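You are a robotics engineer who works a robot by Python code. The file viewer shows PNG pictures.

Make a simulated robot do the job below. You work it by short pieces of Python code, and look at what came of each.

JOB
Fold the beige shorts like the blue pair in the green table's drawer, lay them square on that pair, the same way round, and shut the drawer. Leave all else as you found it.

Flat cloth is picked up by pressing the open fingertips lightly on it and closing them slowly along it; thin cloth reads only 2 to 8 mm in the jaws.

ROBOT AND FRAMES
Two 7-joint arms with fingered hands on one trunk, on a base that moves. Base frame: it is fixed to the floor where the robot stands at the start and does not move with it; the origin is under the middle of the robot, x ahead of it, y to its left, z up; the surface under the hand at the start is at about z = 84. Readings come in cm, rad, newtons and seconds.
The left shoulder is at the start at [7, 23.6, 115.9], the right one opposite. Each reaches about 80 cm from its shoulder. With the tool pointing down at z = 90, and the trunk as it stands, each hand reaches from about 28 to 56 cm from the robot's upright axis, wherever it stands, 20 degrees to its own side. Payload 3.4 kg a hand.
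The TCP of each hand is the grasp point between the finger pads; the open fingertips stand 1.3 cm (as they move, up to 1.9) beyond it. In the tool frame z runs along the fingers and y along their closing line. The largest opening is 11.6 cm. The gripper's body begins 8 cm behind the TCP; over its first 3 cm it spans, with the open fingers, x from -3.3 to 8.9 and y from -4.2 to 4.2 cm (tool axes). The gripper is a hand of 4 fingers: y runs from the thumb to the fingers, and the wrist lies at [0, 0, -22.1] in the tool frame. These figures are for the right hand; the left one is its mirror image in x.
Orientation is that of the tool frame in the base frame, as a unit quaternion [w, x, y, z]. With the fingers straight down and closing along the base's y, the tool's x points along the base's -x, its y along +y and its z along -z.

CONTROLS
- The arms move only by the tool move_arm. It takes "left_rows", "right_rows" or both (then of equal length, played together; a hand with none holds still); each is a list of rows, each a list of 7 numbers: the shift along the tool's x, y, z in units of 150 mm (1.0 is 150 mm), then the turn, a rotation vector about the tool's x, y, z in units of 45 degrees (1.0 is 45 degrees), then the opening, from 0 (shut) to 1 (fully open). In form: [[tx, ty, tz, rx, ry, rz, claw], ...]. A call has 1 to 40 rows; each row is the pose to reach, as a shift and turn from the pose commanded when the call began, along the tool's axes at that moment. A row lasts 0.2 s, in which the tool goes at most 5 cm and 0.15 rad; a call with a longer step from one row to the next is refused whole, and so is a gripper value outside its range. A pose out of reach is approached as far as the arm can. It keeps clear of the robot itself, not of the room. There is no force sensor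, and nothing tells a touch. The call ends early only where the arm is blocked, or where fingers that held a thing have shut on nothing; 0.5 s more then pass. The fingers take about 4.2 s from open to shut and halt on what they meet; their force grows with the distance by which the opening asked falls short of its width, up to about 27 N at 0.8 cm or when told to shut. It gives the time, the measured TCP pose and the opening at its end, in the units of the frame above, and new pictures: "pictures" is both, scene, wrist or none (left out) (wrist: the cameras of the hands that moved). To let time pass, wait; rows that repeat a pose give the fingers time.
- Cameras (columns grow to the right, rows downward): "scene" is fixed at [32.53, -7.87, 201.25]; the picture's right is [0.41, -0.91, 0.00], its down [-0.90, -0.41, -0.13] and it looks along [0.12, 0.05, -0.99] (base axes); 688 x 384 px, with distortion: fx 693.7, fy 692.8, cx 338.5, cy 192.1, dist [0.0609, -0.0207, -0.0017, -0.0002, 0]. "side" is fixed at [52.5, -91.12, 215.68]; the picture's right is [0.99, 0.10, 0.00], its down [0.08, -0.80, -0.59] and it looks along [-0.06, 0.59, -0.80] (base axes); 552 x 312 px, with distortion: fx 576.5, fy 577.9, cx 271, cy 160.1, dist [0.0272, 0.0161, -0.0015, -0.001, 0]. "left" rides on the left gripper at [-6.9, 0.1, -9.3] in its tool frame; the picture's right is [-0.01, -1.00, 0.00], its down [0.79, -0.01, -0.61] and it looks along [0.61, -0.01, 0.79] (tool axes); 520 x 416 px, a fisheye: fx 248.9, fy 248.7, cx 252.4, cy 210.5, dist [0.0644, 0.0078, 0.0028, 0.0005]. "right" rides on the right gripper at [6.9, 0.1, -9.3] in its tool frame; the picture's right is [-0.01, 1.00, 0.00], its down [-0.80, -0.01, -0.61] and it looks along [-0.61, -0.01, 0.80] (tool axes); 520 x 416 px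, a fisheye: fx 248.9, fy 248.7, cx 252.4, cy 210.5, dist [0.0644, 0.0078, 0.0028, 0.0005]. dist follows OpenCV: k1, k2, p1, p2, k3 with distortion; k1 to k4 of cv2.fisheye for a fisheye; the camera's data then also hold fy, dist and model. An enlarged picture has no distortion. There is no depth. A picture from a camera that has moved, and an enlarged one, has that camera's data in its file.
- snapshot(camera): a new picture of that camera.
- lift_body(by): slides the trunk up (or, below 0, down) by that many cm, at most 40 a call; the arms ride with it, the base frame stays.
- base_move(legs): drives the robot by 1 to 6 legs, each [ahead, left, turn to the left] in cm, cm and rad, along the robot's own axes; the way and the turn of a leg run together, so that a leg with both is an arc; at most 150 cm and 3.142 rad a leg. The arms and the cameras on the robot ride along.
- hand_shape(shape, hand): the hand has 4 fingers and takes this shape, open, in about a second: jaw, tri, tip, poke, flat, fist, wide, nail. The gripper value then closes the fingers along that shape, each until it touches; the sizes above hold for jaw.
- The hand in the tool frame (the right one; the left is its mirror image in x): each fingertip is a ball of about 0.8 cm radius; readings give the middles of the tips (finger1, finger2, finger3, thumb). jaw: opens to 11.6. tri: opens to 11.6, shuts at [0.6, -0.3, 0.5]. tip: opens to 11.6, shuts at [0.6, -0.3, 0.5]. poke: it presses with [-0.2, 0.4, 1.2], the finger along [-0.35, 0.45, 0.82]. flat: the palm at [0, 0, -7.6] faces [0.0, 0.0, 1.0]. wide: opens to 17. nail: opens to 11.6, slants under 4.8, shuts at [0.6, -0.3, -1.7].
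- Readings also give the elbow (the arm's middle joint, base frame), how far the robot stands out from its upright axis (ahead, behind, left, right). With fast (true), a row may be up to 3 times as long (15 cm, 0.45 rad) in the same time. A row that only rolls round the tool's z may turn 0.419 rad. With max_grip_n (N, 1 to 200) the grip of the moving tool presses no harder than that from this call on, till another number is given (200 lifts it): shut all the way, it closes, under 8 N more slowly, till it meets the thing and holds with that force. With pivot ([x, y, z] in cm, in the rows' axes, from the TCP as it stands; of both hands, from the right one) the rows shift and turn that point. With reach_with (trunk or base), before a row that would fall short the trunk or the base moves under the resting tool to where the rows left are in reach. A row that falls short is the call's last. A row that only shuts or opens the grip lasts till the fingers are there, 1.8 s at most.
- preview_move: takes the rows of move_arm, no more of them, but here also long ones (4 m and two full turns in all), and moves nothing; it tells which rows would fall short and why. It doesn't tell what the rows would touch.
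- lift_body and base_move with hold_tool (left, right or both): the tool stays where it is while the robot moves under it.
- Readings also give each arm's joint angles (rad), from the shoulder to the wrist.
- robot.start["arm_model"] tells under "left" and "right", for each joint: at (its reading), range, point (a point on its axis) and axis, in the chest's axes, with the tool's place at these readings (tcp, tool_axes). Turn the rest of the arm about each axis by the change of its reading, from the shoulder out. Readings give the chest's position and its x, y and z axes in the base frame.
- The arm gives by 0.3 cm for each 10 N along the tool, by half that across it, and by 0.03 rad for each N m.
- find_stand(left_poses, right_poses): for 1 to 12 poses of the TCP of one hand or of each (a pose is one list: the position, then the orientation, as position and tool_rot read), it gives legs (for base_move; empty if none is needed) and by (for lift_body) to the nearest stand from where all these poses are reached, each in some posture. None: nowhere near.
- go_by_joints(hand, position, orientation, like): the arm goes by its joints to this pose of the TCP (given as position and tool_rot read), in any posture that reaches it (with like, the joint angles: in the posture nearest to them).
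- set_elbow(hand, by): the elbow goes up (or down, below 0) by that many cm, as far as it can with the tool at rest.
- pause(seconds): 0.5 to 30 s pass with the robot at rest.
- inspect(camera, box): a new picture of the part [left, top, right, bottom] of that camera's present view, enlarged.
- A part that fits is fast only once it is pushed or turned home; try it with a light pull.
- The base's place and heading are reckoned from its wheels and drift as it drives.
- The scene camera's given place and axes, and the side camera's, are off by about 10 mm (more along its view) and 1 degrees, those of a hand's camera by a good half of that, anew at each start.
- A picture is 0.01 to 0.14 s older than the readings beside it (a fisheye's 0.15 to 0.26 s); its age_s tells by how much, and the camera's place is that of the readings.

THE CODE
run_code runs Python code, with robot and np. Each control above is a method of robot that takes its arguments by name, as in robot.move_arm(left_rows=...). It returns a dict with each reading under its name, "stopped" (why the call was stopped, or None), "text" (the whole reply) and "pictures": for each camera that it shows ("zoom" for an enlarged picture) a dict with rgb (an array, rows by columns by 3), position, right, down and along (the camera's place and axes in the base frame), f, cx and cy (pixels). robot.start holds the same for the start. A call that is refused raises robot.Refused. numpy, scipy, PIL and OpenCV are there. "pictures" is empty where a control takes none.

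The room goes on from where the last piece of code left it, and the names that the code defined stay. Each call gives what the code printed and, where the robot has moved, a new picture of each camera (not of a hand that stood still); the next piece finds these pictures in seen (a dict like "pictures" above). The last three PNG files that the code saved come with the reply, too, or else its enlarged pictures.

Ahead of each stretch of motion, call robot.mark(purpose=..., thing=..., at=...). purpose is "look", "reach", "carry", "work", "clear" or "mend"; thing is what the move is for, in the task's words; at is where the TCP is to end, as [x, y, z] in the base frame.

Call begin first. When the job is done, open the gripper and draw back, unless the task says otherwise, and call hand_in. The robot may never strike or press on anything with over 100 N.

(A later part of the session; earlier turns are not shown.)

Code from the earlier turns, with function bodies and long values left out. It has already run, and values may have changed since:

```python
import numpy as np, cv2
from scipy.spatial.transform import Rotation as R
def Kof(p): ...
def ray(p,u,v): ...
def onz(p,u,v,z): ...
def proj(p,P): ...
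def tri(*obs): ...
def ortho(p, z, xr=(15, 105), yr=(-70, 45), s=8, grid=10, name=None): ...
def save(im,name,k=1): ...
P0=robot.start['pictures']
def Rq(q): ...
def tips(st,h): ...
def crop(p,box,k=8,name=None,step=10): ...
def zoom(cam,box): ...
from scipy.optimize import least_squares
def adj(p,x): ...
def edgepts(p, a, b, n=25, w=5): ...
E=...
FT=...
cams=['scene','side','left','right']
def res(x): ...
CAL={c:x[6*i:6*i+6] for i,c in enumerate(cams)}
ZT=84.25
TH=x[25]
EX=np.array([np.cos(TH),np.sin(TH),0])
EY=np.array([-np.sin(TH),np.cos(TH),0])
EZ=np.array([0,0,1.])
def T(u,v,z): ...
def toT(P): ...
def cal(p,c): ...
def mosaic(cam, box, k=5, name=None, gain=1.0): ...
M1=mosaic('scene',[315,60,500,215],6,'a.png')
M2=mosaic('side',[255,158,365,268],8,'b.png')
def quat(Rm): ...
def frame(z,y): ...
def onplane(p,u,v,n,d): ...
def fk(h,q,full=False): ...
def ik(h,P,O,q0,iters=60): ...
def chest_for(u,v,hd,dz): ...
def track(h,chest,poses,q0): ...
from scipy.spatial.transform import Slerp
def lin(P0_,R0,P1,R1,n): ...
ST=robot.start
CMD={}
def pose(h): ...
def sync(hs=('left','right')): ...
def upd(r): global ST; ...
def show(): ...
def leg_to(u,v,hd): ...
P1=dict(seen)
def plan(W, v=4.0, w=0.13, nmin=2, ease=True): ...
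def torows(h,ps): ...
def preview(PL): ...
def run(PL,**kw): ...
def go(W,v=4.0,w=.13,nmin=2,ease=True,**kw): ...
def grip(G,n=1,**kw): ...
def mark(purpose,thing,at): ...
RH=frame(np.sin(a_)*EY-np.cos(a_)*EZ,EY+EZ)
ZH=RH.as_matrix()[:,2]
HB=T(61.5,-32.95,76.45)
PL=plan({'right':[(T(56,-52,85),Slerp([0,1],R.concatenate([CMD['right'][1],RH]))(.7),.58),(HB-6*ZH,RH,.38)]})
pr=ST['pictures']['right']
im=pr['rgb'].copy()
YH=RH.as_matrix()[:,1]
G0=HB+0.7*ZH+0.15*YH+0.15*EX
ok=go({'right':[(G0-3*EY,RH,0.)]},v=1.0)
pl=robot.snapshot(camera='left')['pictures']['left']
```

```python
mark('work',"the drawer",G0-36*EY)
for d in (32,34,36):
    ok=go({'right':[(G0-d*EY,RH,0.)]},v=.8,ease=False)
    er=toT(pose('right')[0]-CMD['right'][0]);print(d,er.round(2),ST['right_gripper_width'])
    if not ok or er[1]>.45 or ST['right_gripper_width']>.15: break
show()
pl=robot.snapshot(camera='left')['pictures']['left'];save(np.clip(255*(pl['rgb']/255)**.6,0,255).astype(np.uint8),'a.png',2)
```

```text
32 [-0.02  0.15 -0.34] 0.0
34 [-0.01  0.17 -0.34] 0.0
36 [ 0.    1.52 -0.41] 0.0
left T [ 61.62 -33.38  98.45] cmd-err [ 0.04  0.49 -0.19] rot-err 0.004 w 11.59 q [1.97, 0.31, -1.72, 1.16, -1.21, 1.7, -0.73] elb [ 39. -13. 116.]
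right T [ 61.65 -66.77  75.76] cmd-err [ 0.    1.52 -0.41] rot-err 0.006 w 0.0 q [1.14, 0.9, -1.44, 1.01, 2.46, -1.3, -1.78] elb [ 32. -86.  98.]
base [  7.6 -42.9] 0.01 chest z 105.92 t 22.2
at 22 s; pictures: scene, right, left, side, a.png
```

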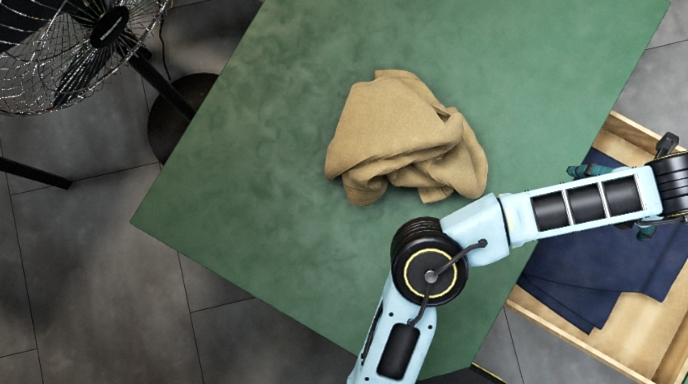

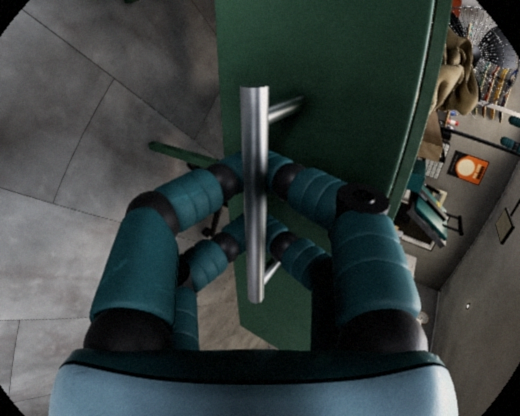

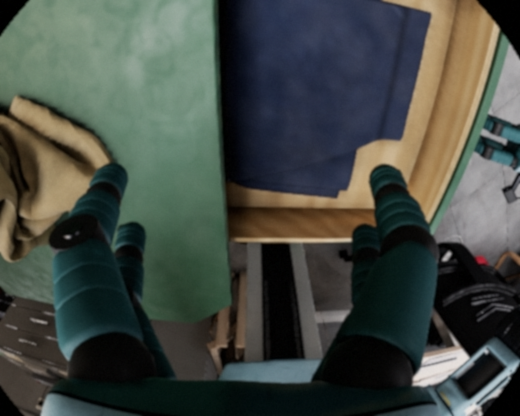

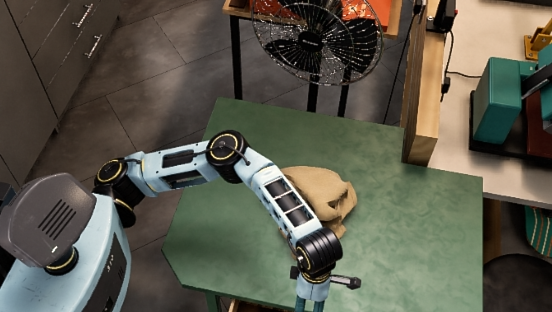

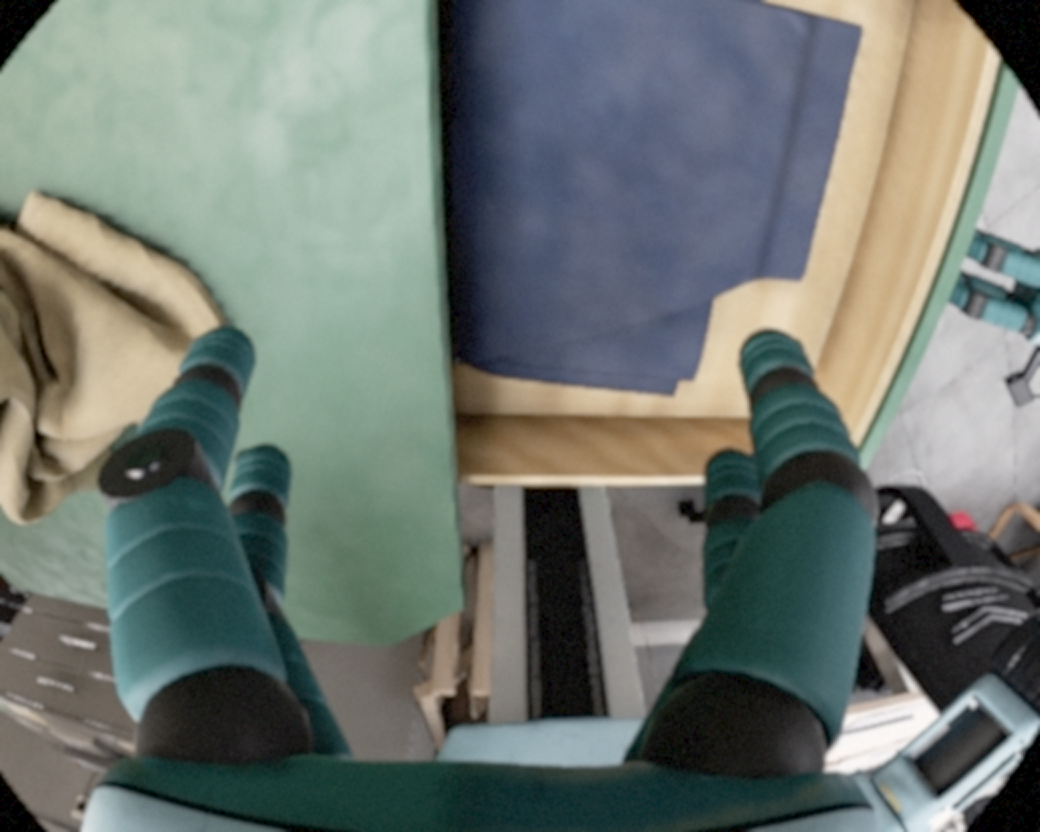

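```python
GOPEN=G0-34.5*EY
Rm35=frame(np.sin(.6)*EY-np.cos(.6)*EZ,EY+EZ)
Pend=T(54,-58,94)
mark('clear',"the drawer's handle",Pend)
go({'right':[(GOPEN,RH,0.)]},v=1.,ease=False)
grip({'right':.3})
PL=plan({'right':[(GOPEN-5*ZH,RH,.4),(T(57,-68,90),Slerp([0,1],R.concatenate([RH,Rm35]))(.6),.6),(Pend,Rm35,.75)]},v=3.5)
preview(PL);run(PL,pictures='wrist');show()
def gam(im,g=.6): return np.clip(255*(im/255.)**g,0,255).astype(np.uint8)
P2={c:cal(robot.snapshot(camera=c)['pictures'][c],c) for c in cams}
save(gam(P2['right']['rgb']),'a.png',2)
```

```text
every row is in reach
right fingertips at the last pose, as now bent (base frame): [[44.9, -61.5, 95.0], [48.7, -62.0, 95.0], [48.2, -66.1, 92.2], [44.5, -65.7, 92.1]]
left T [ 61.55 -33.87  98.52] cmd-err [-0.03 -0.   -0.12] rot-err 0.002 w 11.59 q [1.97, 0.3, -1.73, 1.16, -1.21, 1.7, -0.73] elb [ 39. -13. 116.]
right T [ 53.91 -57.91  94.01] cmd-err [-0.09  0.09  0.01] rot-err 0.004 w 8.74 q [1.65, 1.08, -1.46, 1.83, 2.08, -1.31, -0.83] elb [ 30. -89. 107.]
base [  7.6 -42.9] 0.008 chest z 105.95 t 27.5
at 27 s; pictures: scene, right, left, side, a.png
```

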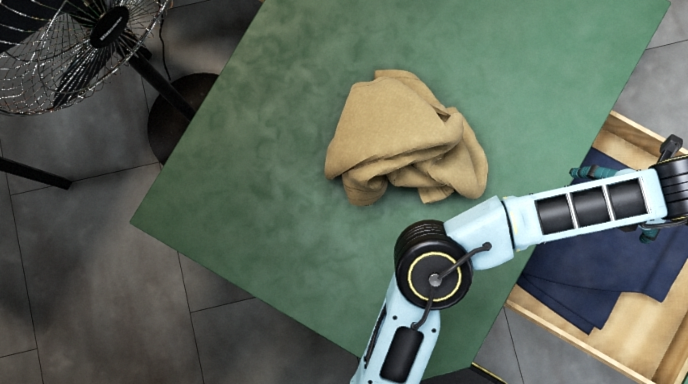

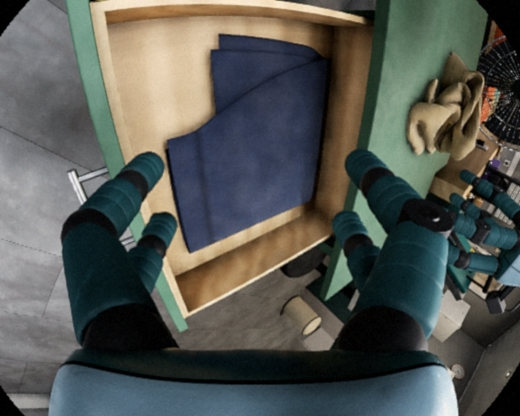

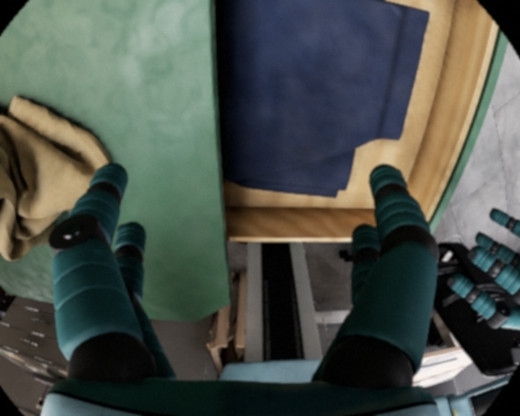

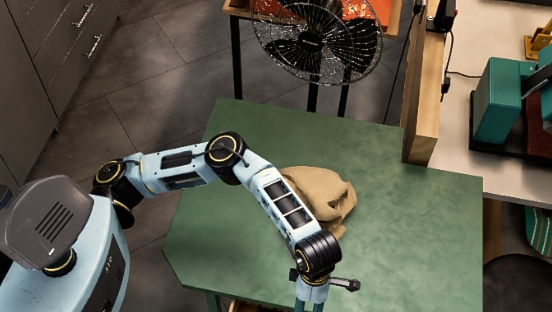

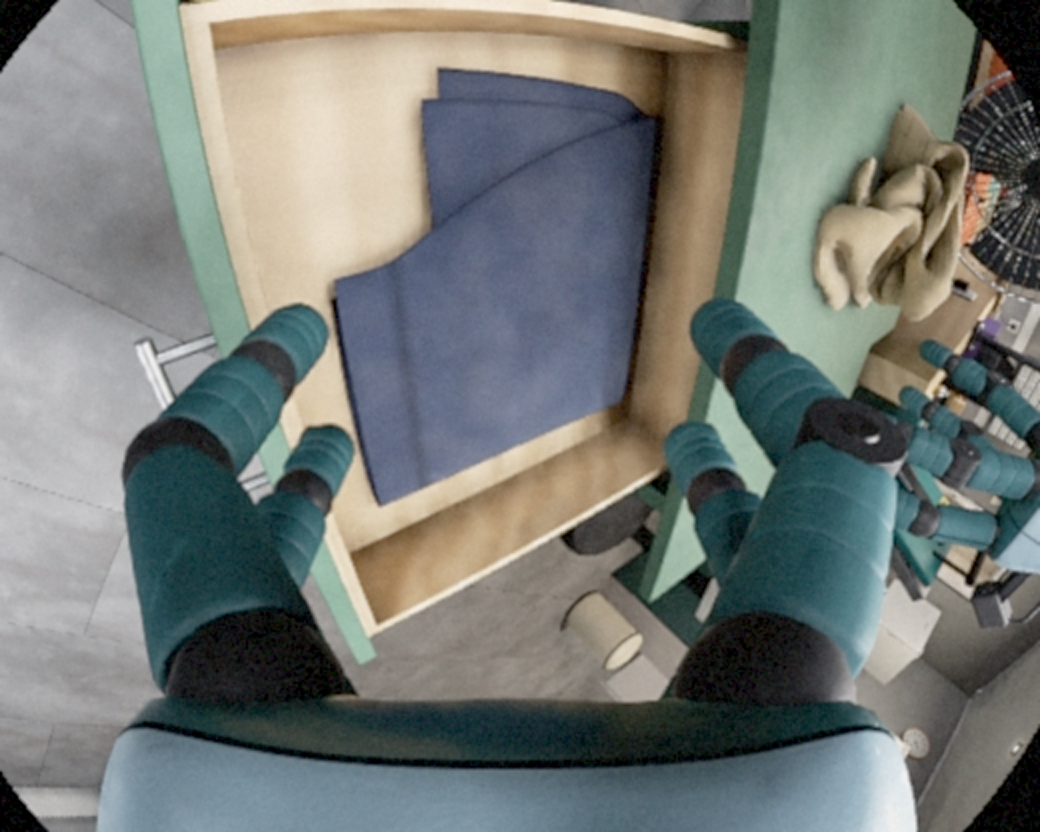

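```python
def orthoT(p,z,ur=(20,100),vr=(-70,35),s=10,grid=5,name=None,g=1.0):
    H=int((ur[1]-ur[0])*s);W=int((vr[1]-vr[0])*s)
    U=ur[1]-(np.arange(H)+.5)/s;V=vr[1]-(np.arange(W)+.5)/s
    UU,VV=np.meshgrid(U,V,indexing='ij')
    uv=proj(p,UU.reshape(-1,1)*EX+VV.reshape(-1,1)*EY+z*EZ).astype(np.float32)
    im=cv2.remap(np.ascontiguousarray(p['rgb']),uv[:,0].reshape(H,W),uv[:,1].reshape(H,W),cv2.INTER_CUBIC)
    if g!=1: im=gam(im,g)
    if grid:
        ov=im.copy()
        for x in range(int(np.ceil(ur[0]/grid)*grid),int(ur[1])+1,grid):
            r=int((ur[1]-x)*s);cv2.line(ov,(0,r),(W,r),(255,255,255),1)
            for m in(im,ov): cv2.putText(m,str(x),(2,r-2),0,.4,(255,255,0),1)
        for y in range(int(np.ceil(vr[0]/grid)*grid),int(vr[1])+1,grid):
            c=int((vr[1]-y)*s);cv2.line(ov,(c,0),(c,H),(255,255,255),1)
            for m in(im,ov): cv2.putText(m,str(y),(c+2,12),0,.4,(255,255,0),1)
        im=cv2.addWeighted(im,.82,ov,.18,0)
    if name: save(im,name)
    return im
def triT(*o):
    X,e=tri(*o);return toT(X).round(2).tolist(),max(e)
pr,pl,ps=P2['right'],P2['left'],P2['scene']
print('waist near',triT((pr,167.5,140),(pl,402,139)),triT((pl,402,139),(ps,662,302)))
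print('waist far',triT((pr,190.5,252),(pl,429,13)))
print('hem1',triT((pr,219,34),(pl,337,197)),'hem2',triT((pr,211,50),(pl,346,190)))
print('floor corner near front',toT(onz(pr,108,26,71)),'rim',toT(onz(pr,106,12,80)))
a=orthoT(pr,72.5,(36,88),(-68,-22),14,g=.6);b=orthoT(pl,72.5,(36,88),(-68,-22),14,g=.6)
save(np.hstack([a,b]),'a.png')
zz=zoom('right',[160,20,340,164]);save(gam(zz['rgb'],.55),'b.png',2)
MB=mosaic('scene',[500,215,688,345],6);save(gam(MB['rgb'],.55),'c.png')
```

```text
waist near ([56.94, -56.56, 74.6], 0.18) ([57.36, -56.27, 75.36], 0.11)
waist far ([75.42, -56.54, 74.18], 0.05)
hem1 ([45.63, -48.53, 73.77], 0.19) hem2 ([47.34, -49.74, 74.06], 0.26)
floor corner near front [ 43.60394117 -60.17732757  71.        ] rim [ 43.55556506 -61.03678198  80.        ]
at 27 s; pictures: a.png, b.png, c.png
```

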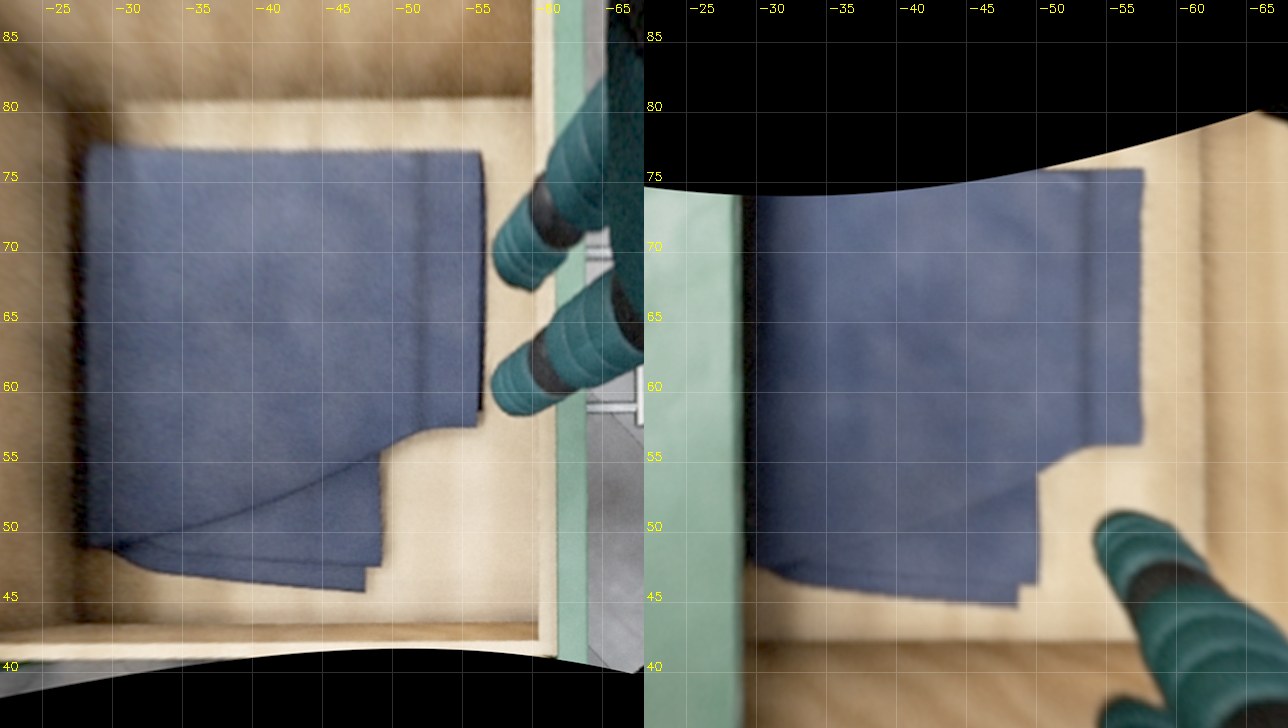

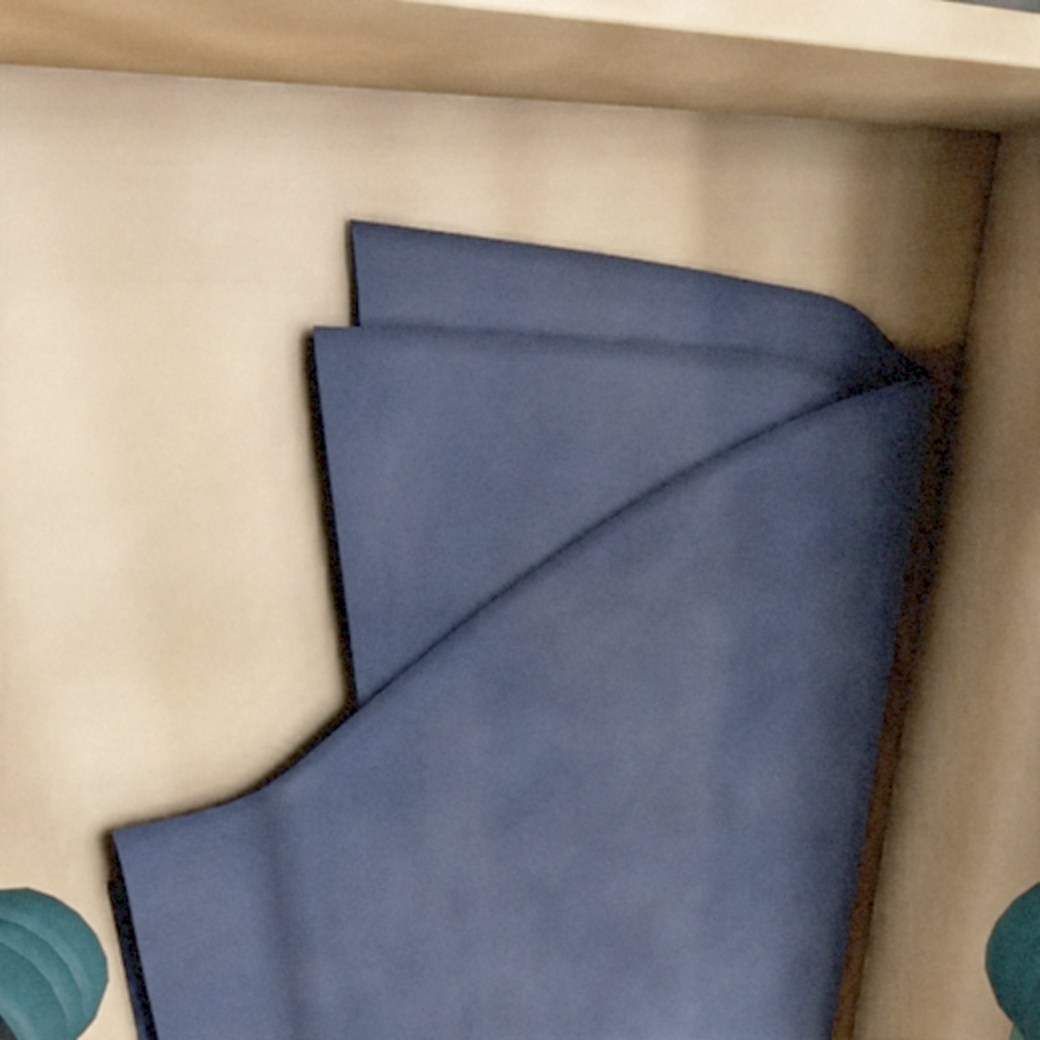

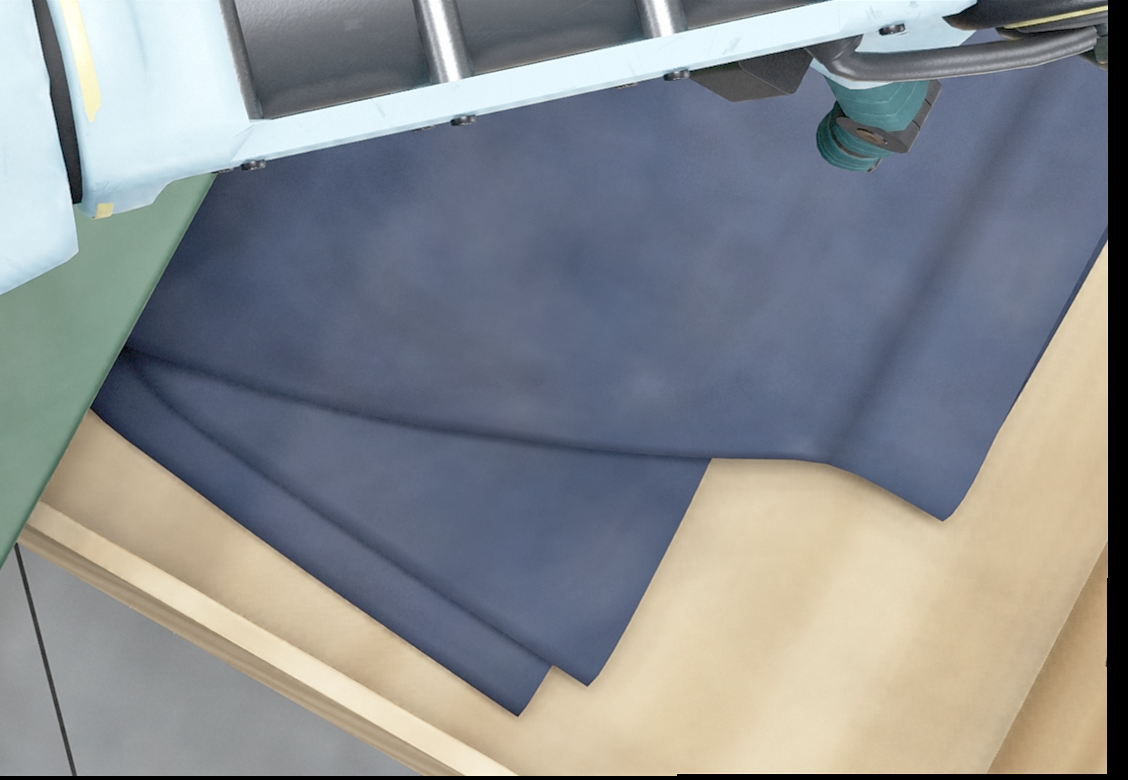

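```python
BLUE=dict(wn=(56.9,-56.5),wf=(75.4,-56.5),h1=(45.6,-48.5),h2=(47.3,-49.7),z=74.3)
print('B corner',triT((M1,657,862),(M2,186,558)))
print('A corner',triT((M1,215,865),(M2,72,275)),'A notch',triT((M1,325,872),(M2,86,322)))
print('fold tip',triT((M1,478,755),(M2,222,335)),'tube top',triT((M1,318,715),(M2,195,185)))
print('hem c1',triT((M1,358,65),(M2,755,186)),'hem c3',triT((M1,840,283),(M2,730,580)))
print('heap top',triT((M1,780,385),(M2,562,360)))
print('fan hub',triT((ps,110,27),(P2['side'],311,41)))
for n,uv in dict(a=(0,113),b=(60,110),c=(120,85),d=(160,40),e=(170,5)).items(): print(n,[toT(onz(ps,*uv,z)).round(0).tolist() for z in (80,100,120)])
for n,uv in dict(a=(252,20),b=(280,70),c=(320,86),d=(365,75),e=(383,40)).items(): print(n,[toT(onz(P2['side'],*uv,z)).round(0).tolist() for z in (80,100,120)])
orthoT(M1,85,(38,74),(-22,16),28,grid=2,name='a.png')
MA=mosaic('scene',[335,160,455,215],6);save(gam(MA['rgb'],1.3),'b.png',2)
MS=mosaic('side',[260,172,312,245],8);save(gam(MS['rgb'],1.0),'c.png',2)
```

```text
B corner ([49.9, -10.41, 85.71], 0.04)
A corner ([43.64, 0.41, 84.11], 0.03) A notch ([44.84, -2.45, 85.94], 0.08)
fold tip ([49.56, -4.43, 89.7], 0.14) tube top ([47.89, -0.21, 91.76], 0.01)
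hem c1 ([65.86, 8.57, 85.0], 0.09) hem c3 ([67.26, -6.76, 84.79], 0.18)
heap top ([60.89, -6.51, 95.52], 0.23)
fan hub ([47.4, 45.75, 99.13], 0.18)
a [[26.0, 63.0, 80.0], [28.0, 52.0, 100.0], [29.0, 41.0, 120.0]]
b [[32.0, 54.0, 80.0], [32.0, 45.0, 100.0], [32.0, 35.0, 120.0]]
c [[42.0, 48.0, 80.0], [40.0, 39.0, 100.0], [39.0, 31.0, 120.0]]
d [[52.0, 46.0, 80.0], [49.0, 38.0, 100.0], [46.0, 30.0, 120.0]]
e [[59.0, 48.0, 80.0], [55.0, 39.0, 100.0], [50.0, 31.0, 120.0]]
a [[23.0, 73.0, 80.0], [29.0, 50.0, 100.0], [35.0, 27.0, 120.0]]
b [[37.0, 51.0, 80.0], [41.0, 31.0, 100.0], [45.0, 11.0, 120.0]]
c [[52.0, 47.0, 80.0], [53.0, 28.0, 100.0], [55.0, 8.0, 120.0]]
d [[65.0, 55.0, 80.0], [65.0, 35.0, 100.0], [65.0, 14.0, 120.0]]
e [[69.0, 73.0, 80.0], [68.0, 50.0, 100.0], [67.0, 27.0, 120.0]]
at 27 s; pictures: a.png, b.png, c.png
```

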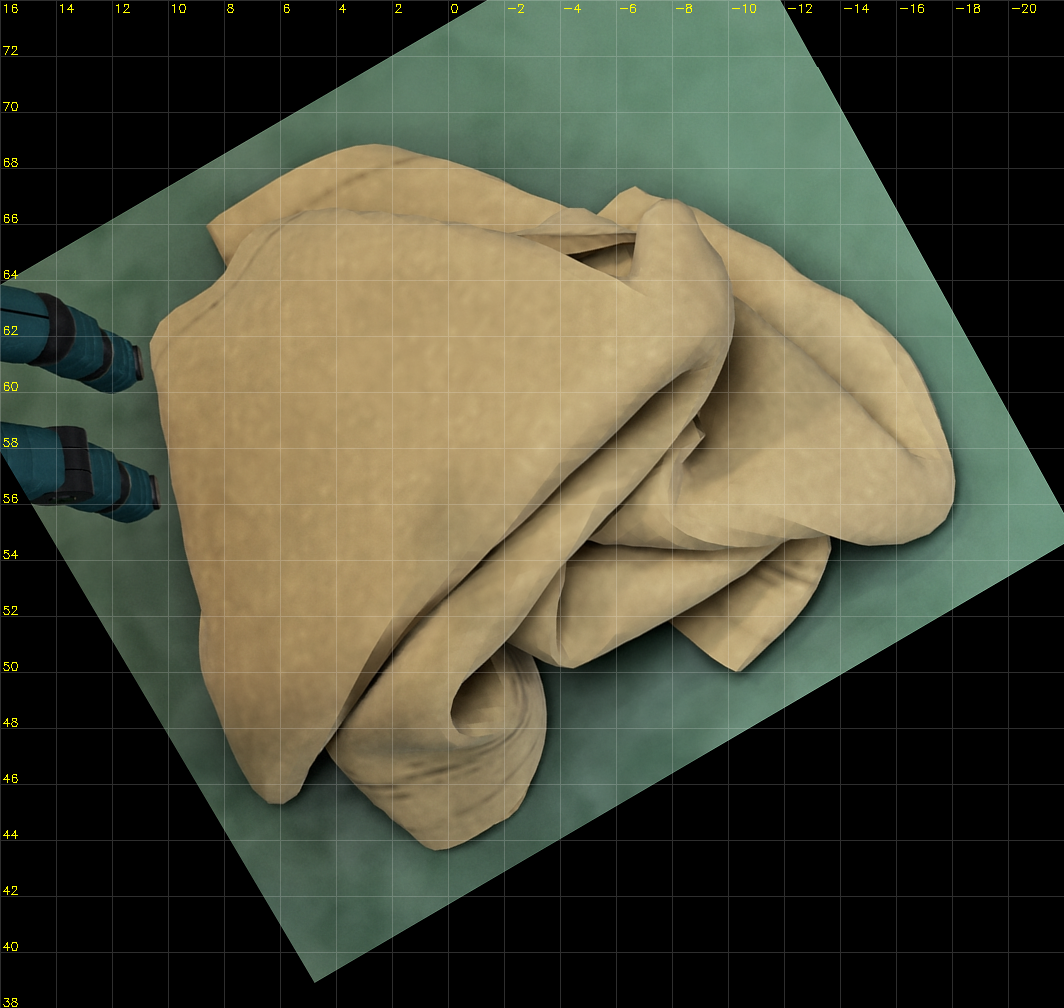

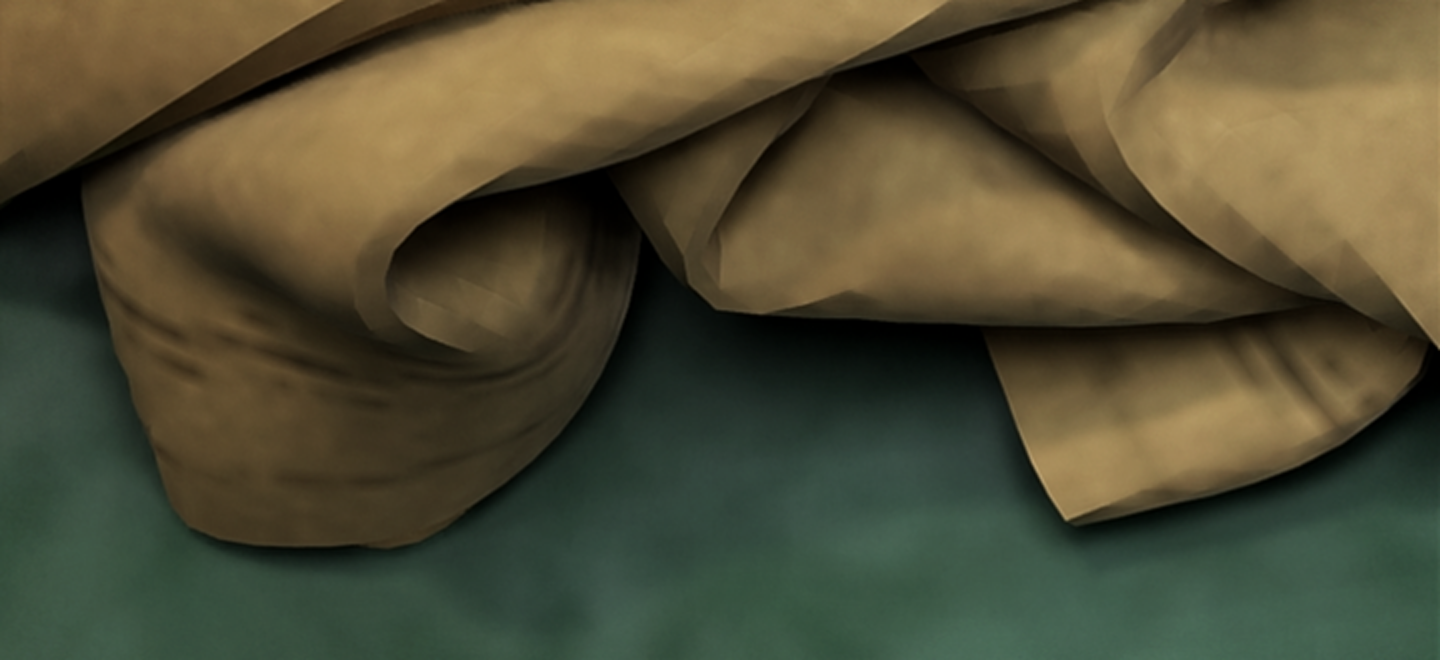

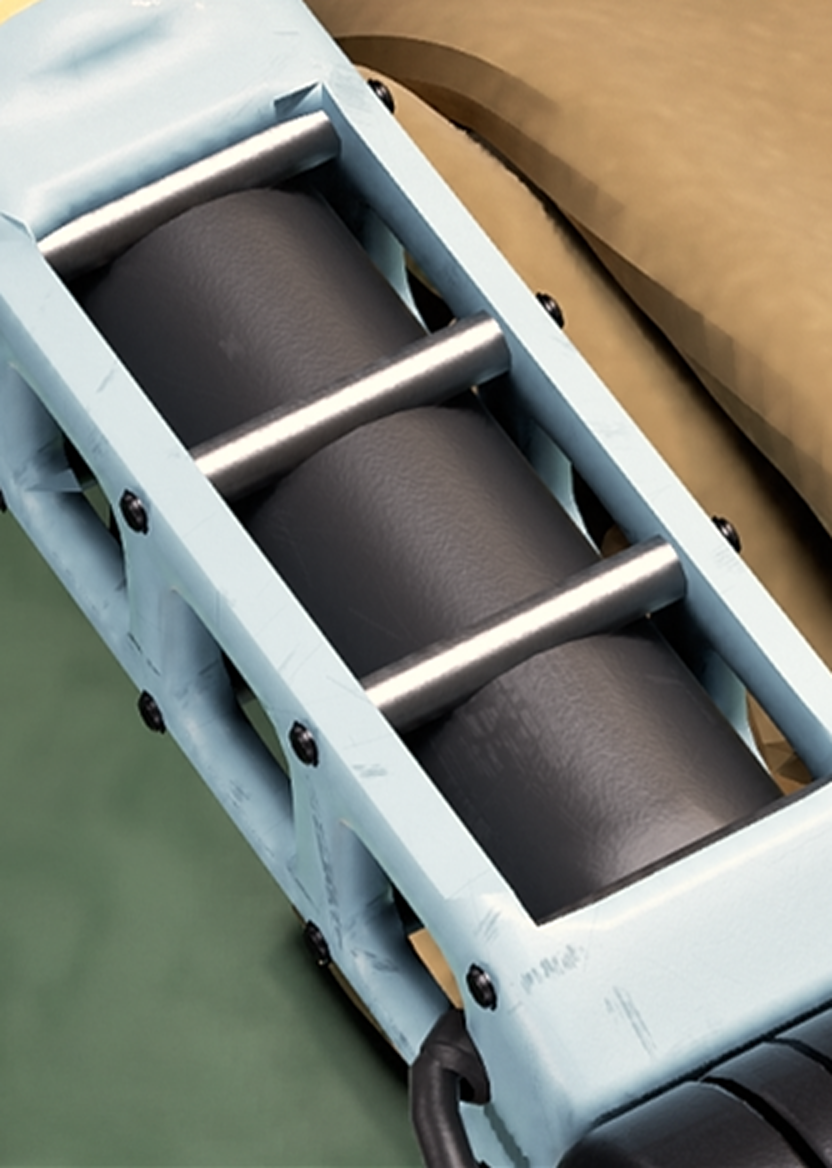

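```python
mark('reach','the beige shorts',T(46,-5,90))
upd(robot.lift_body(by=10))
lg=leg_to(0,-4,TH);print(lg)
upd(robot.base_move(legs=[lg]));sync();show()
P3={c:cal(robot.snapshot(camera=c)['pictures'][c],c) for c in cams}
save(np.hstack([orthoT(P3['left'],ZT,(15,85),(-36,36),9),orthoT(P3['right'],ZT,(15,85),(-36,36),9)]),'a.png')
```

```text
[-7.426005696281176, 38.938433931696174, -0.008294798100217701]
left T [ 53.66   4.76 108.55] cmd-err [0. 0. 0.] rot-err 0.0 w 11.59 q [1.98, 0.3, -1.74, 1.15, -1.2, 1.69, -0.73] elb [ 31.  25. 126.]
right T [ 45.89 -19.29 104.04] cmd-err [0. 0. 0.] rot-err 0.0 w 8.76 q [1.67, 1.08, -1.49, 1.83, 2.09, -1.31, -0.83] elb [ 22. -50. 118.]
base [-0.5 -3.6] 0.006 chest z 115.77 t 32.3
at 32 s; pictures: scene, right, left, side, a.png
```

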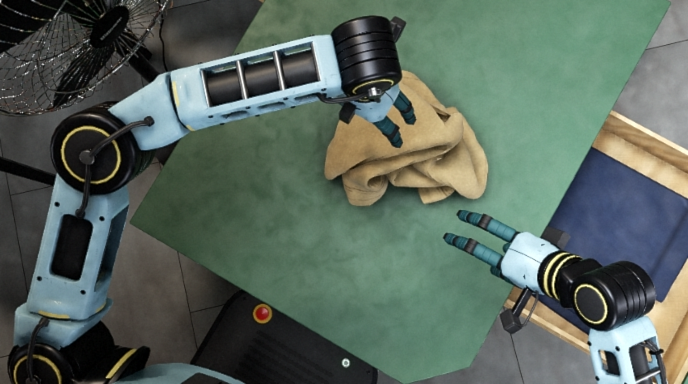

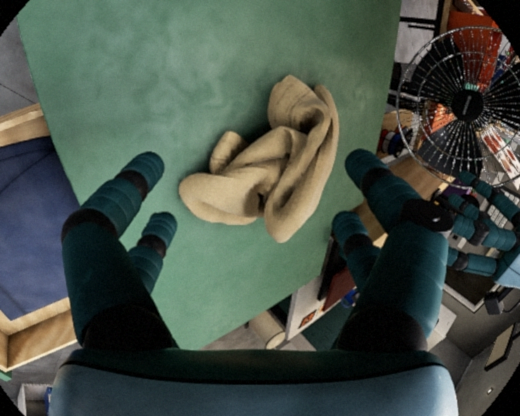

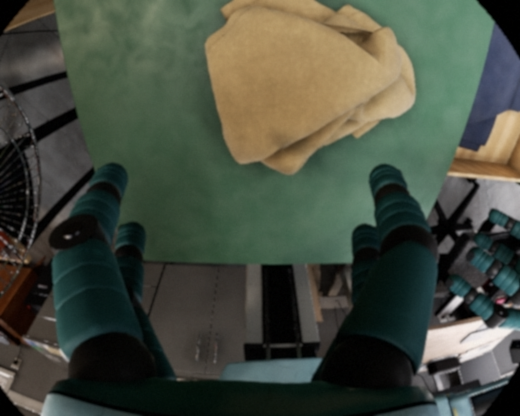

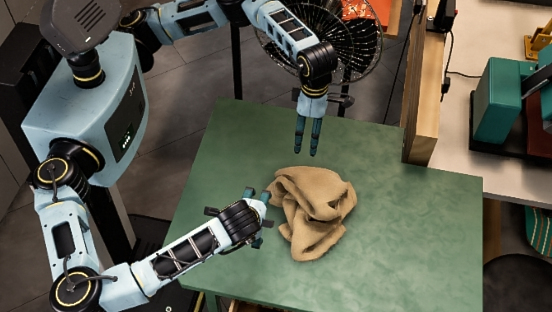

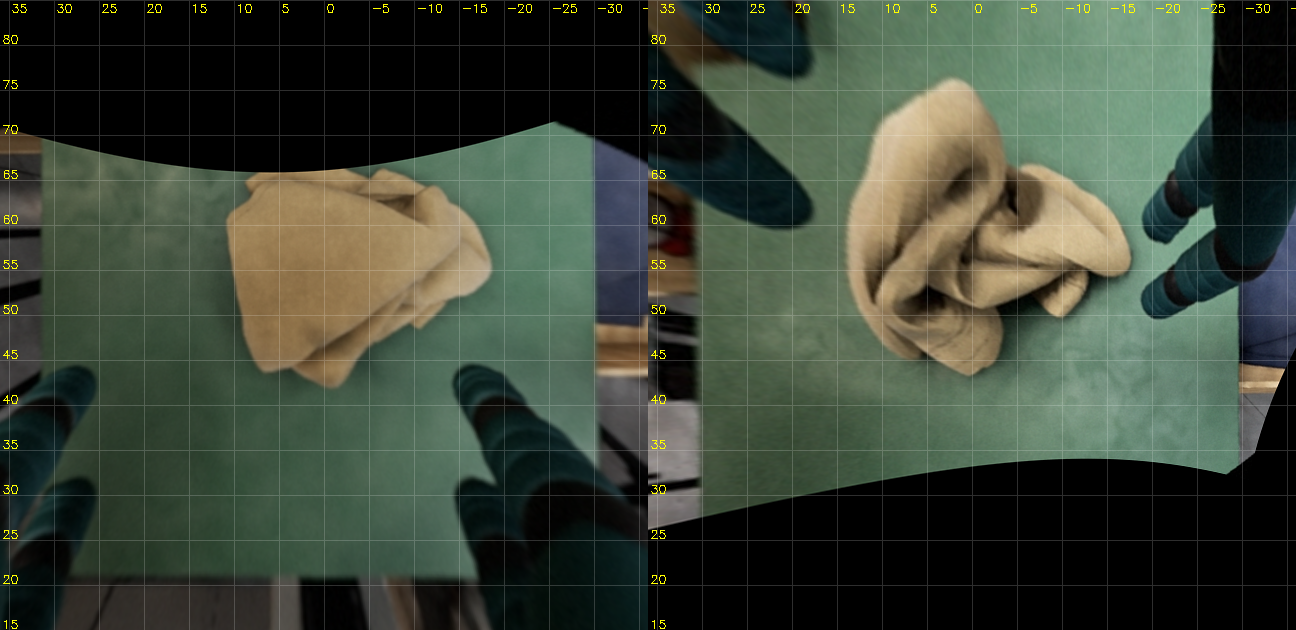

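```python
def auto_edges(p,z=None):
    z=ZT if z is None else z
    rgb=p['rgb'].astype(np.float32);g=rgb[...,1]-0.5*(rgb[...,0]+rgb[...,2]);H,W=g.shape
    S={'R':[((u,-30.06),(0,-1)) for u in np.arange(32,97,2.)],'L':[((u,31.74),(0,1)) for u in np.arange(24,76,2.)],'N':[((21.85,v),(-1,0)) for v in np.arange(-20,30,2.)],'F':[((101.55,v),(1,0)) for v in np.arange(-28,14,2.)]}
    out=[]
    for k,l in S.items():
        for (u,v),(du,dv) in l:
            a,b=proj(p,[T(u,v,z),T(u+du,v+dv,z)]);n=b-a;sc=np.linalg.norm(n);n/=sc
            if (T(u,v,z)-p['position'])@p['along']<3: continue
            w=max(5,2.2*sc);ss=np.linspace(-w,w,61);pts=(a+ss[:,None]*n).astype(np.float32)
            if pts.min()<2 or pts[:,0].max()>W-3 or pts[:,1].max()>H-3: continue
            c=cv2.remap(rgb,pts[:,0][None],pts[:,1][None],cv2.INTER_LINEAR)[0];val=c[:,1]-.5*(c[:,0]+c[:,2])
            ci=c[:8].mean(0);co=c[-8:].mean(0)
            if not(ci[1]>ci[0]+10 and ci[1]>ci[2]+8 and ci[0]>.55*ci[1]): continue
            if co[1]>co[0]+8 and co[1]>co[2]-8: continue
            lo,hi=val[-8:].mean(),val[:8].mean()
            if hi-lo<10: continue
            i=np.argmax(val<(lo+hi)/2);t=ss[i-1]+(ss[1]-ss[0])*(val[i-1]-(lo+hi)/2)/(val[i-1]-val[i]+1e-6)
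            out.append((k,a+t*n))
    return out
def register(pics,fitz=False):
    ob=[(p,k,uv) for p in pics for k,uv in auto_edges(p)]
    def f(x):
        o=[]
        for p,k,uv in ob:
            q=toT(onz(p,*uv,ZT+x[3]));u=q[0]-x[0]+x[2]*q[1];v=q[1]-x[1]-x[2]*(q[0]-50)
            o.append({'R':v+30.06,'L':v-31.74,'N':u-21.85,'F':u-101.55}[k]/.2)
        return np.r_[o,x[0]/3,x[1]/3,x[2]/.02,x[3]/(.5 if fitz else .01)]
    s=least_squares(f,np.zeros(4),loss='cauchy')
    print('offset du,dv,dth,dz',s.x.round(3),{k:sum(1 for o in ob if o[1]==k) for k in 'RLNF'})
    return s.x
register([adj(P0['left'],CAL['left']),adj(P0['right'],CAL['right'])],True)
register([P0['left'],P0['right']],True)
register([P1['left']],False)
register([P3['left'],P3['right']],True);register([P3['left']],True);register([P3['right']],True)
zr=zoom('right',[170,60,350,204]);save(gam(zr['rgb'],.8),'a.png',2)
print(proj(zr,[T(43.64,.41,84.11),T(49.9,-10.41,85.71)])*2)
```

```text
offset du,dv,dth,dz [-0.005 -0.007 -0.    -0.01 ] {'R': 48, 'L': 30, 'N': 20, 'F': 16}
offset du,dv,dth,dz [-0.682  0.014  0.004 -0.227] {'R': 48, 'L': 31, 'N': 20, 'F': 16}
offset du,dv,dth,dz [ 0.464 -0.456 -0.006  0.   ] {'R': 19, 'L': 0, 'N': 11, 'F': 0}
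offset du,dv,dth,dz [-0.89  -0.323  0.008 -0.153] {'R': 25, 'L': 29, 'N': 22, 'F': 15}
offset du,dv,dth,dz [-1.068 -0.25  -0.    -0.141] {'R': 18, 'L': 13, 'N': 22, 'F': 0}
offset du,dv,dth,dz [ 0.428  0.29   0.006 -0.683] {'R': 7, 'L': 16, 'N': 0, 'F': 15}
[[669.93229593 244.24864086]
 [352.57560688 591.68063942]]
at 32 s; pictures: a.png
```

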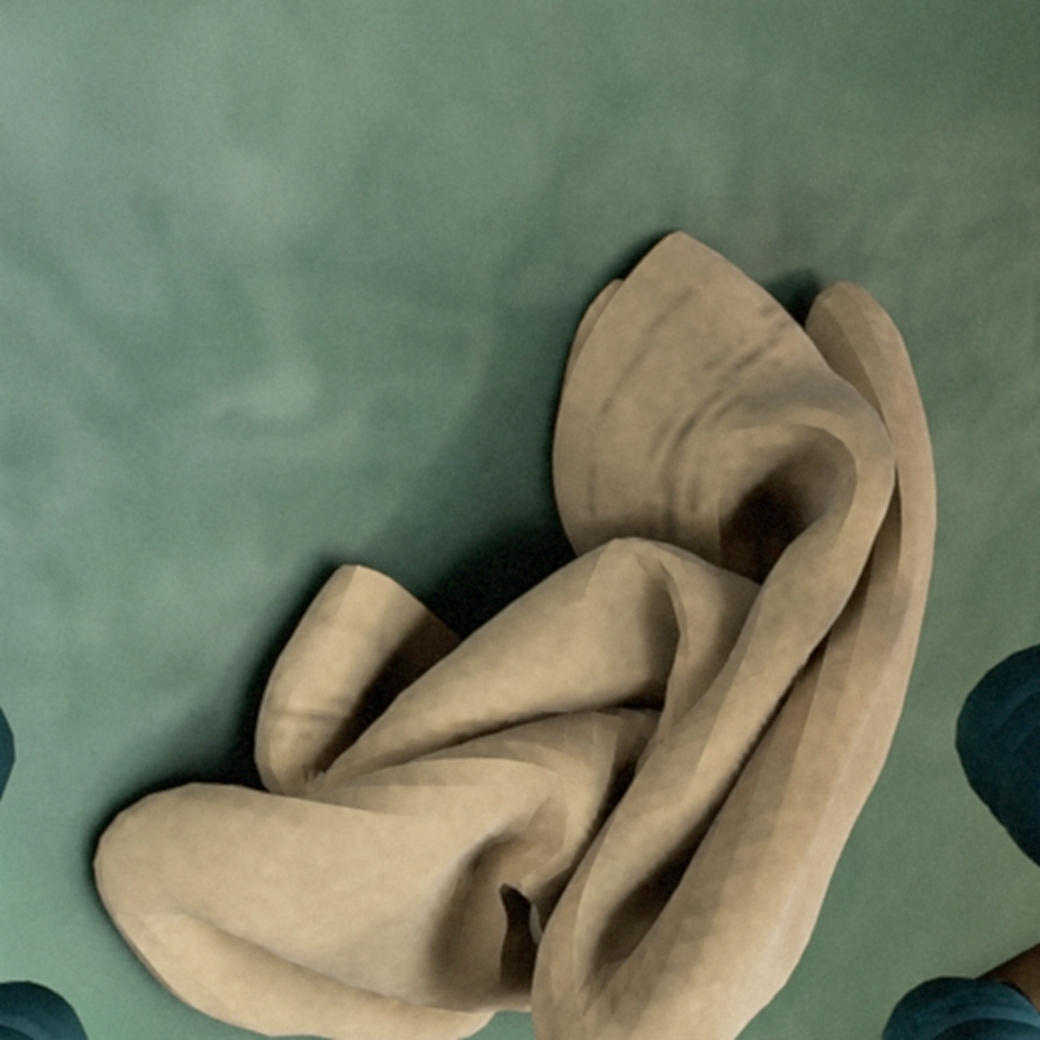

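```python
def camax(p): return np.stack([p['right'],p['down'],p['along']],1)
CC={c:np.r_[camax(P0[c]).T@CAL[c][:3],camax(P0[c]).T@CAL[c][3:]] for c in cams}
def adjc(p,x):
    A=camax(p);return adj(p,np.r_[A@x[:3],A@x[3:]])
RAW=[(0,'left',P0['left']),(0,'right',P0['right']),(1,'left',P1['left']),(1,'left',P2['left']),(1,'right',P2['right']),(2,'left',P3['left']),(2,'right',P3['right'])]
OB=[(s_,c,p,k,uv) for s_,c,p in RAW for k,uv in auto_edges(adjc(p,CC[c]))]
OB+=[(0,c,P0[c],k,uv) for k,l in E.items() for c,e in l if c in('scene','side') for uv in e[::2]]
A0=T(43.64,.41,84.11);B0=T(49.9,-10.41,85.71)
def rawof(p,c):
    q=dict(p)
    for k in('position','right','down','along'): q[k]=P0[c][k]
    return q
PT=[(0,[(0,'scene',rawof(M1,'scene'),(657,862)),(0,'side',rawof(M2,'side'),(186,558)),(2,'right',zr,(175,283))]),
    (1,[(0,'scene',rawof(M1,'scene'),(212,863)),(0,'side',rawof(M2,'side'),(72,275)),(2,'right',zr,(339,116))]),
    (2,[(0,'scene',P0['scene'],(545,240)),(0,'right',P0['right'],(191,177)),(1,'left',P1['left'],(244.5,146)),(1,'right',P1['right'],(482,197))]),
    (3,[(0,'scene',P0['scene'],(576.5,182)),(0,'right',P0['right'],(193,230.5)),(1,'left',P1['left'],(243.5,52)),(1,'right',P1['right'],(453,249))]),
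    (4,[(0,'scene',P0['scene'],(110,27)),(0,'side',P0['side'],(311,41)),(2,'right',P3['right'],(467,104))])]
X0=np.array([B0,A0,[52.26,-39.62,76],[64.38,-40.93,76],T(47.4,45.75,99.1)])
def towor(p,o):  # picture in odometry frame -> world; o=(du,dv,dth) about table point (50,0)
    c=T(50,0,0);Rz=R.from_euler('z',-o[2]);q=dict(p)
    q['position']=Rz.apply(np.array(p['position'])-c-T(o[0],o[1],0))+c
    for k in('right','down','along'): q[k]=Rz.apply(p[k])
    return q
def res2(x):
    C={c:x[6*i:6*i+6] for i,c in enumerate(cams)};z,th,dR,dL,dN,dF=x[24:30];O=[np.zeros(3),x[30:33],x[33:36]];X=x[36:].reshape(-1,3)
    ex=np.array([np.cos(th),np.sin(th),0]);ey=np.array([-np.sin(th),np.cos(th),0]);o=[];cache={}
    def W(s_,c,p):
        k=id(p)
        if k not in cache: cache[k]=towor(adjc(p,C[c]),O[s_])
        return cache[k]
    for c in cams:
        s=1 if c in('scene','side') else .55
        o+=list(C[c][:3]/(np.array([.6,.6,1.2])*s))+list(C[c][3:]/(0.012*s))
    for a in O[1:]: o+=list(a/[1.5,1.5,.015])
    for s_,c,p,k,uv in OB:
        ax,d={'R':(ey,dR),'L':(ey,dL),'N':(ex,dN),'F':(ex,dF)}[k];q=W(s_,c,p);P=onz(q,*uv,z)
        dist=np.linalg.norm(P-q['position']);sg=.15+2*dist/q['f']*(dist/(q['position'][2]-z))*.5
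        o.append((P@ax-d)/sg/1.5)
    for c,zp,uv,Xf in FT: o+=list((proj(adjc(zp,C[c]),Xf)[0]-uv)/7)
    for i,l in PT:
        for s_,c,p,uv in l:
            q=W(s_,c,p);o+=list((proj(q,X[i])[0]-uv)/(1.2 if q['f']<700 else 4))
    return np.array(o)
x0=np.r_[np.concatenate([CC[c] for c in cams]),ZT,TH,-30.06,31.74,21.85,101.55,np.zeros(6),X0.ravel()]
s=least_squares(res2,x0,loss='soft_l1',max_nfev=12);x2=s.x
np.set_printoptions(suppress=True,precision=3)
print(x2[:24].reshape(4,6),x2[24:30],x2[30:36],toT(x2[36:].reshape(-1,3)),s.cost,len(s.fun),sep='\n')
print(np.sqrt(np.diag(np.linalg.inv(s.jac.T@s.jac)))[24:36])
```

```text
[[ 0.348  0.082 -1.894 -0.017 -0.007  0.018]
 [ 0.114 -0.211  0.342  0.002  0.009 -0.001]
 [ 0.052 -0.305 -0.384  0.007 -0.005 -0.005]
 [-0.133  0.332 -0.485  0.004 -0.     0.   ]]
[ 83.827  -0.119 -30.319  32.013  21.771 101.887]
[-0.151 -0.067 -0.001 -0.411 -0.034  0.006]
[[ 49.844 -10.282  85.147]
 [ 43.645   0.625  84.119]
 [ 56.147 -32.688  76.189]
 [ 68.294 -32.494  76.315]
 [ 47.327  45.905  98.915]]
17.783101499551528
446
[0.368 0.004 0.316 0.335 0.212 0.39  0.323 0.293 0.007 0.176 0.135 0.007]
at 32 s; pictures: none, as the robot has not moved
```

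```python
CC={c:x2[6*i:6*i+6] for i,c in enumerate(cams)};ZT=83.9
OFF=x2[33:36].copy()
def fromwor(p,o):
    c=T(50,0,0);Rz=R.from_euler('z',o[2]);q=dict(p)
    q['position']=Rz.apply(np.array(p['position'])-c)+c+T(o[0],o[1],0)
    for k in('right','down','along'): q[k]=Rz.apply(p[k])
    return q
def cal(p,c):   # everything in the robot's present (odometry) frame
    q=adjc(p,CC[c]);return fromwor(q,OFF) if c in('scene','side') else q
def snap(c): return cal(robot.snapshot(camera=c)['pictures'][c],c)
m1=cal(rawof(M1,'scene'),'scene');m2=cal(rawof(M2,'side'),'side');zc=cal(zr,'right')
def epi(pa,pts,others,zs=np.arange(84,93.1,1)):
    ims=[]
    for pb,k in others:
        im=cv2.resize(pb['rgb'],None,fx=k,fy=k,interpolation=cv2.INTER_CUBIC)
        for j,(u,v) in enumerate(pts):
            col=[(255,0,0),(0,0,255),(255,255,255),(255,0,255),(0,255,255),(255,255,0),(0,0,0)][j%7]
            for z,(a,b) in zip(zs,proj(pb,[onz(pa,u,v,z) for z in zs])):
                cv2.circle(im,(int(a*k),int(b*k)),2,col,-1)
                if int(z)%2==0: cv2.putText(im,str(int(z)),(int(a*k)+3,int(b*k)),0,.35,col,1)
        ims.append(im)
    return ims
pts=[(325,870),(400,815),(438,725),(322,793),(178,765),(612,767),(790,822)]
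a,b=epi(m1,pts,[(zc,2),(m2,1.2)]);save(a,'a.png');save(b,'b.png')
for u,v in pts: print((u,v),toT(onz(m1,u,v,86)).round(1))
```

```text
(325, 870) [44.5 -2.3 86. ]
(400, 815) [46.9 -3.4 86. ]
(438, 725) [49.6 -3.  86. ]
(322, 793) [46.3 -1.2 86. ]
(178, 765) [44.9  2.8 86. ]
(612, 767) [51.1 -7.9 86. ]
(790, 822) [ 52.3 -13.   86. ]
at 32 s; pictures: a.png, b.png
```

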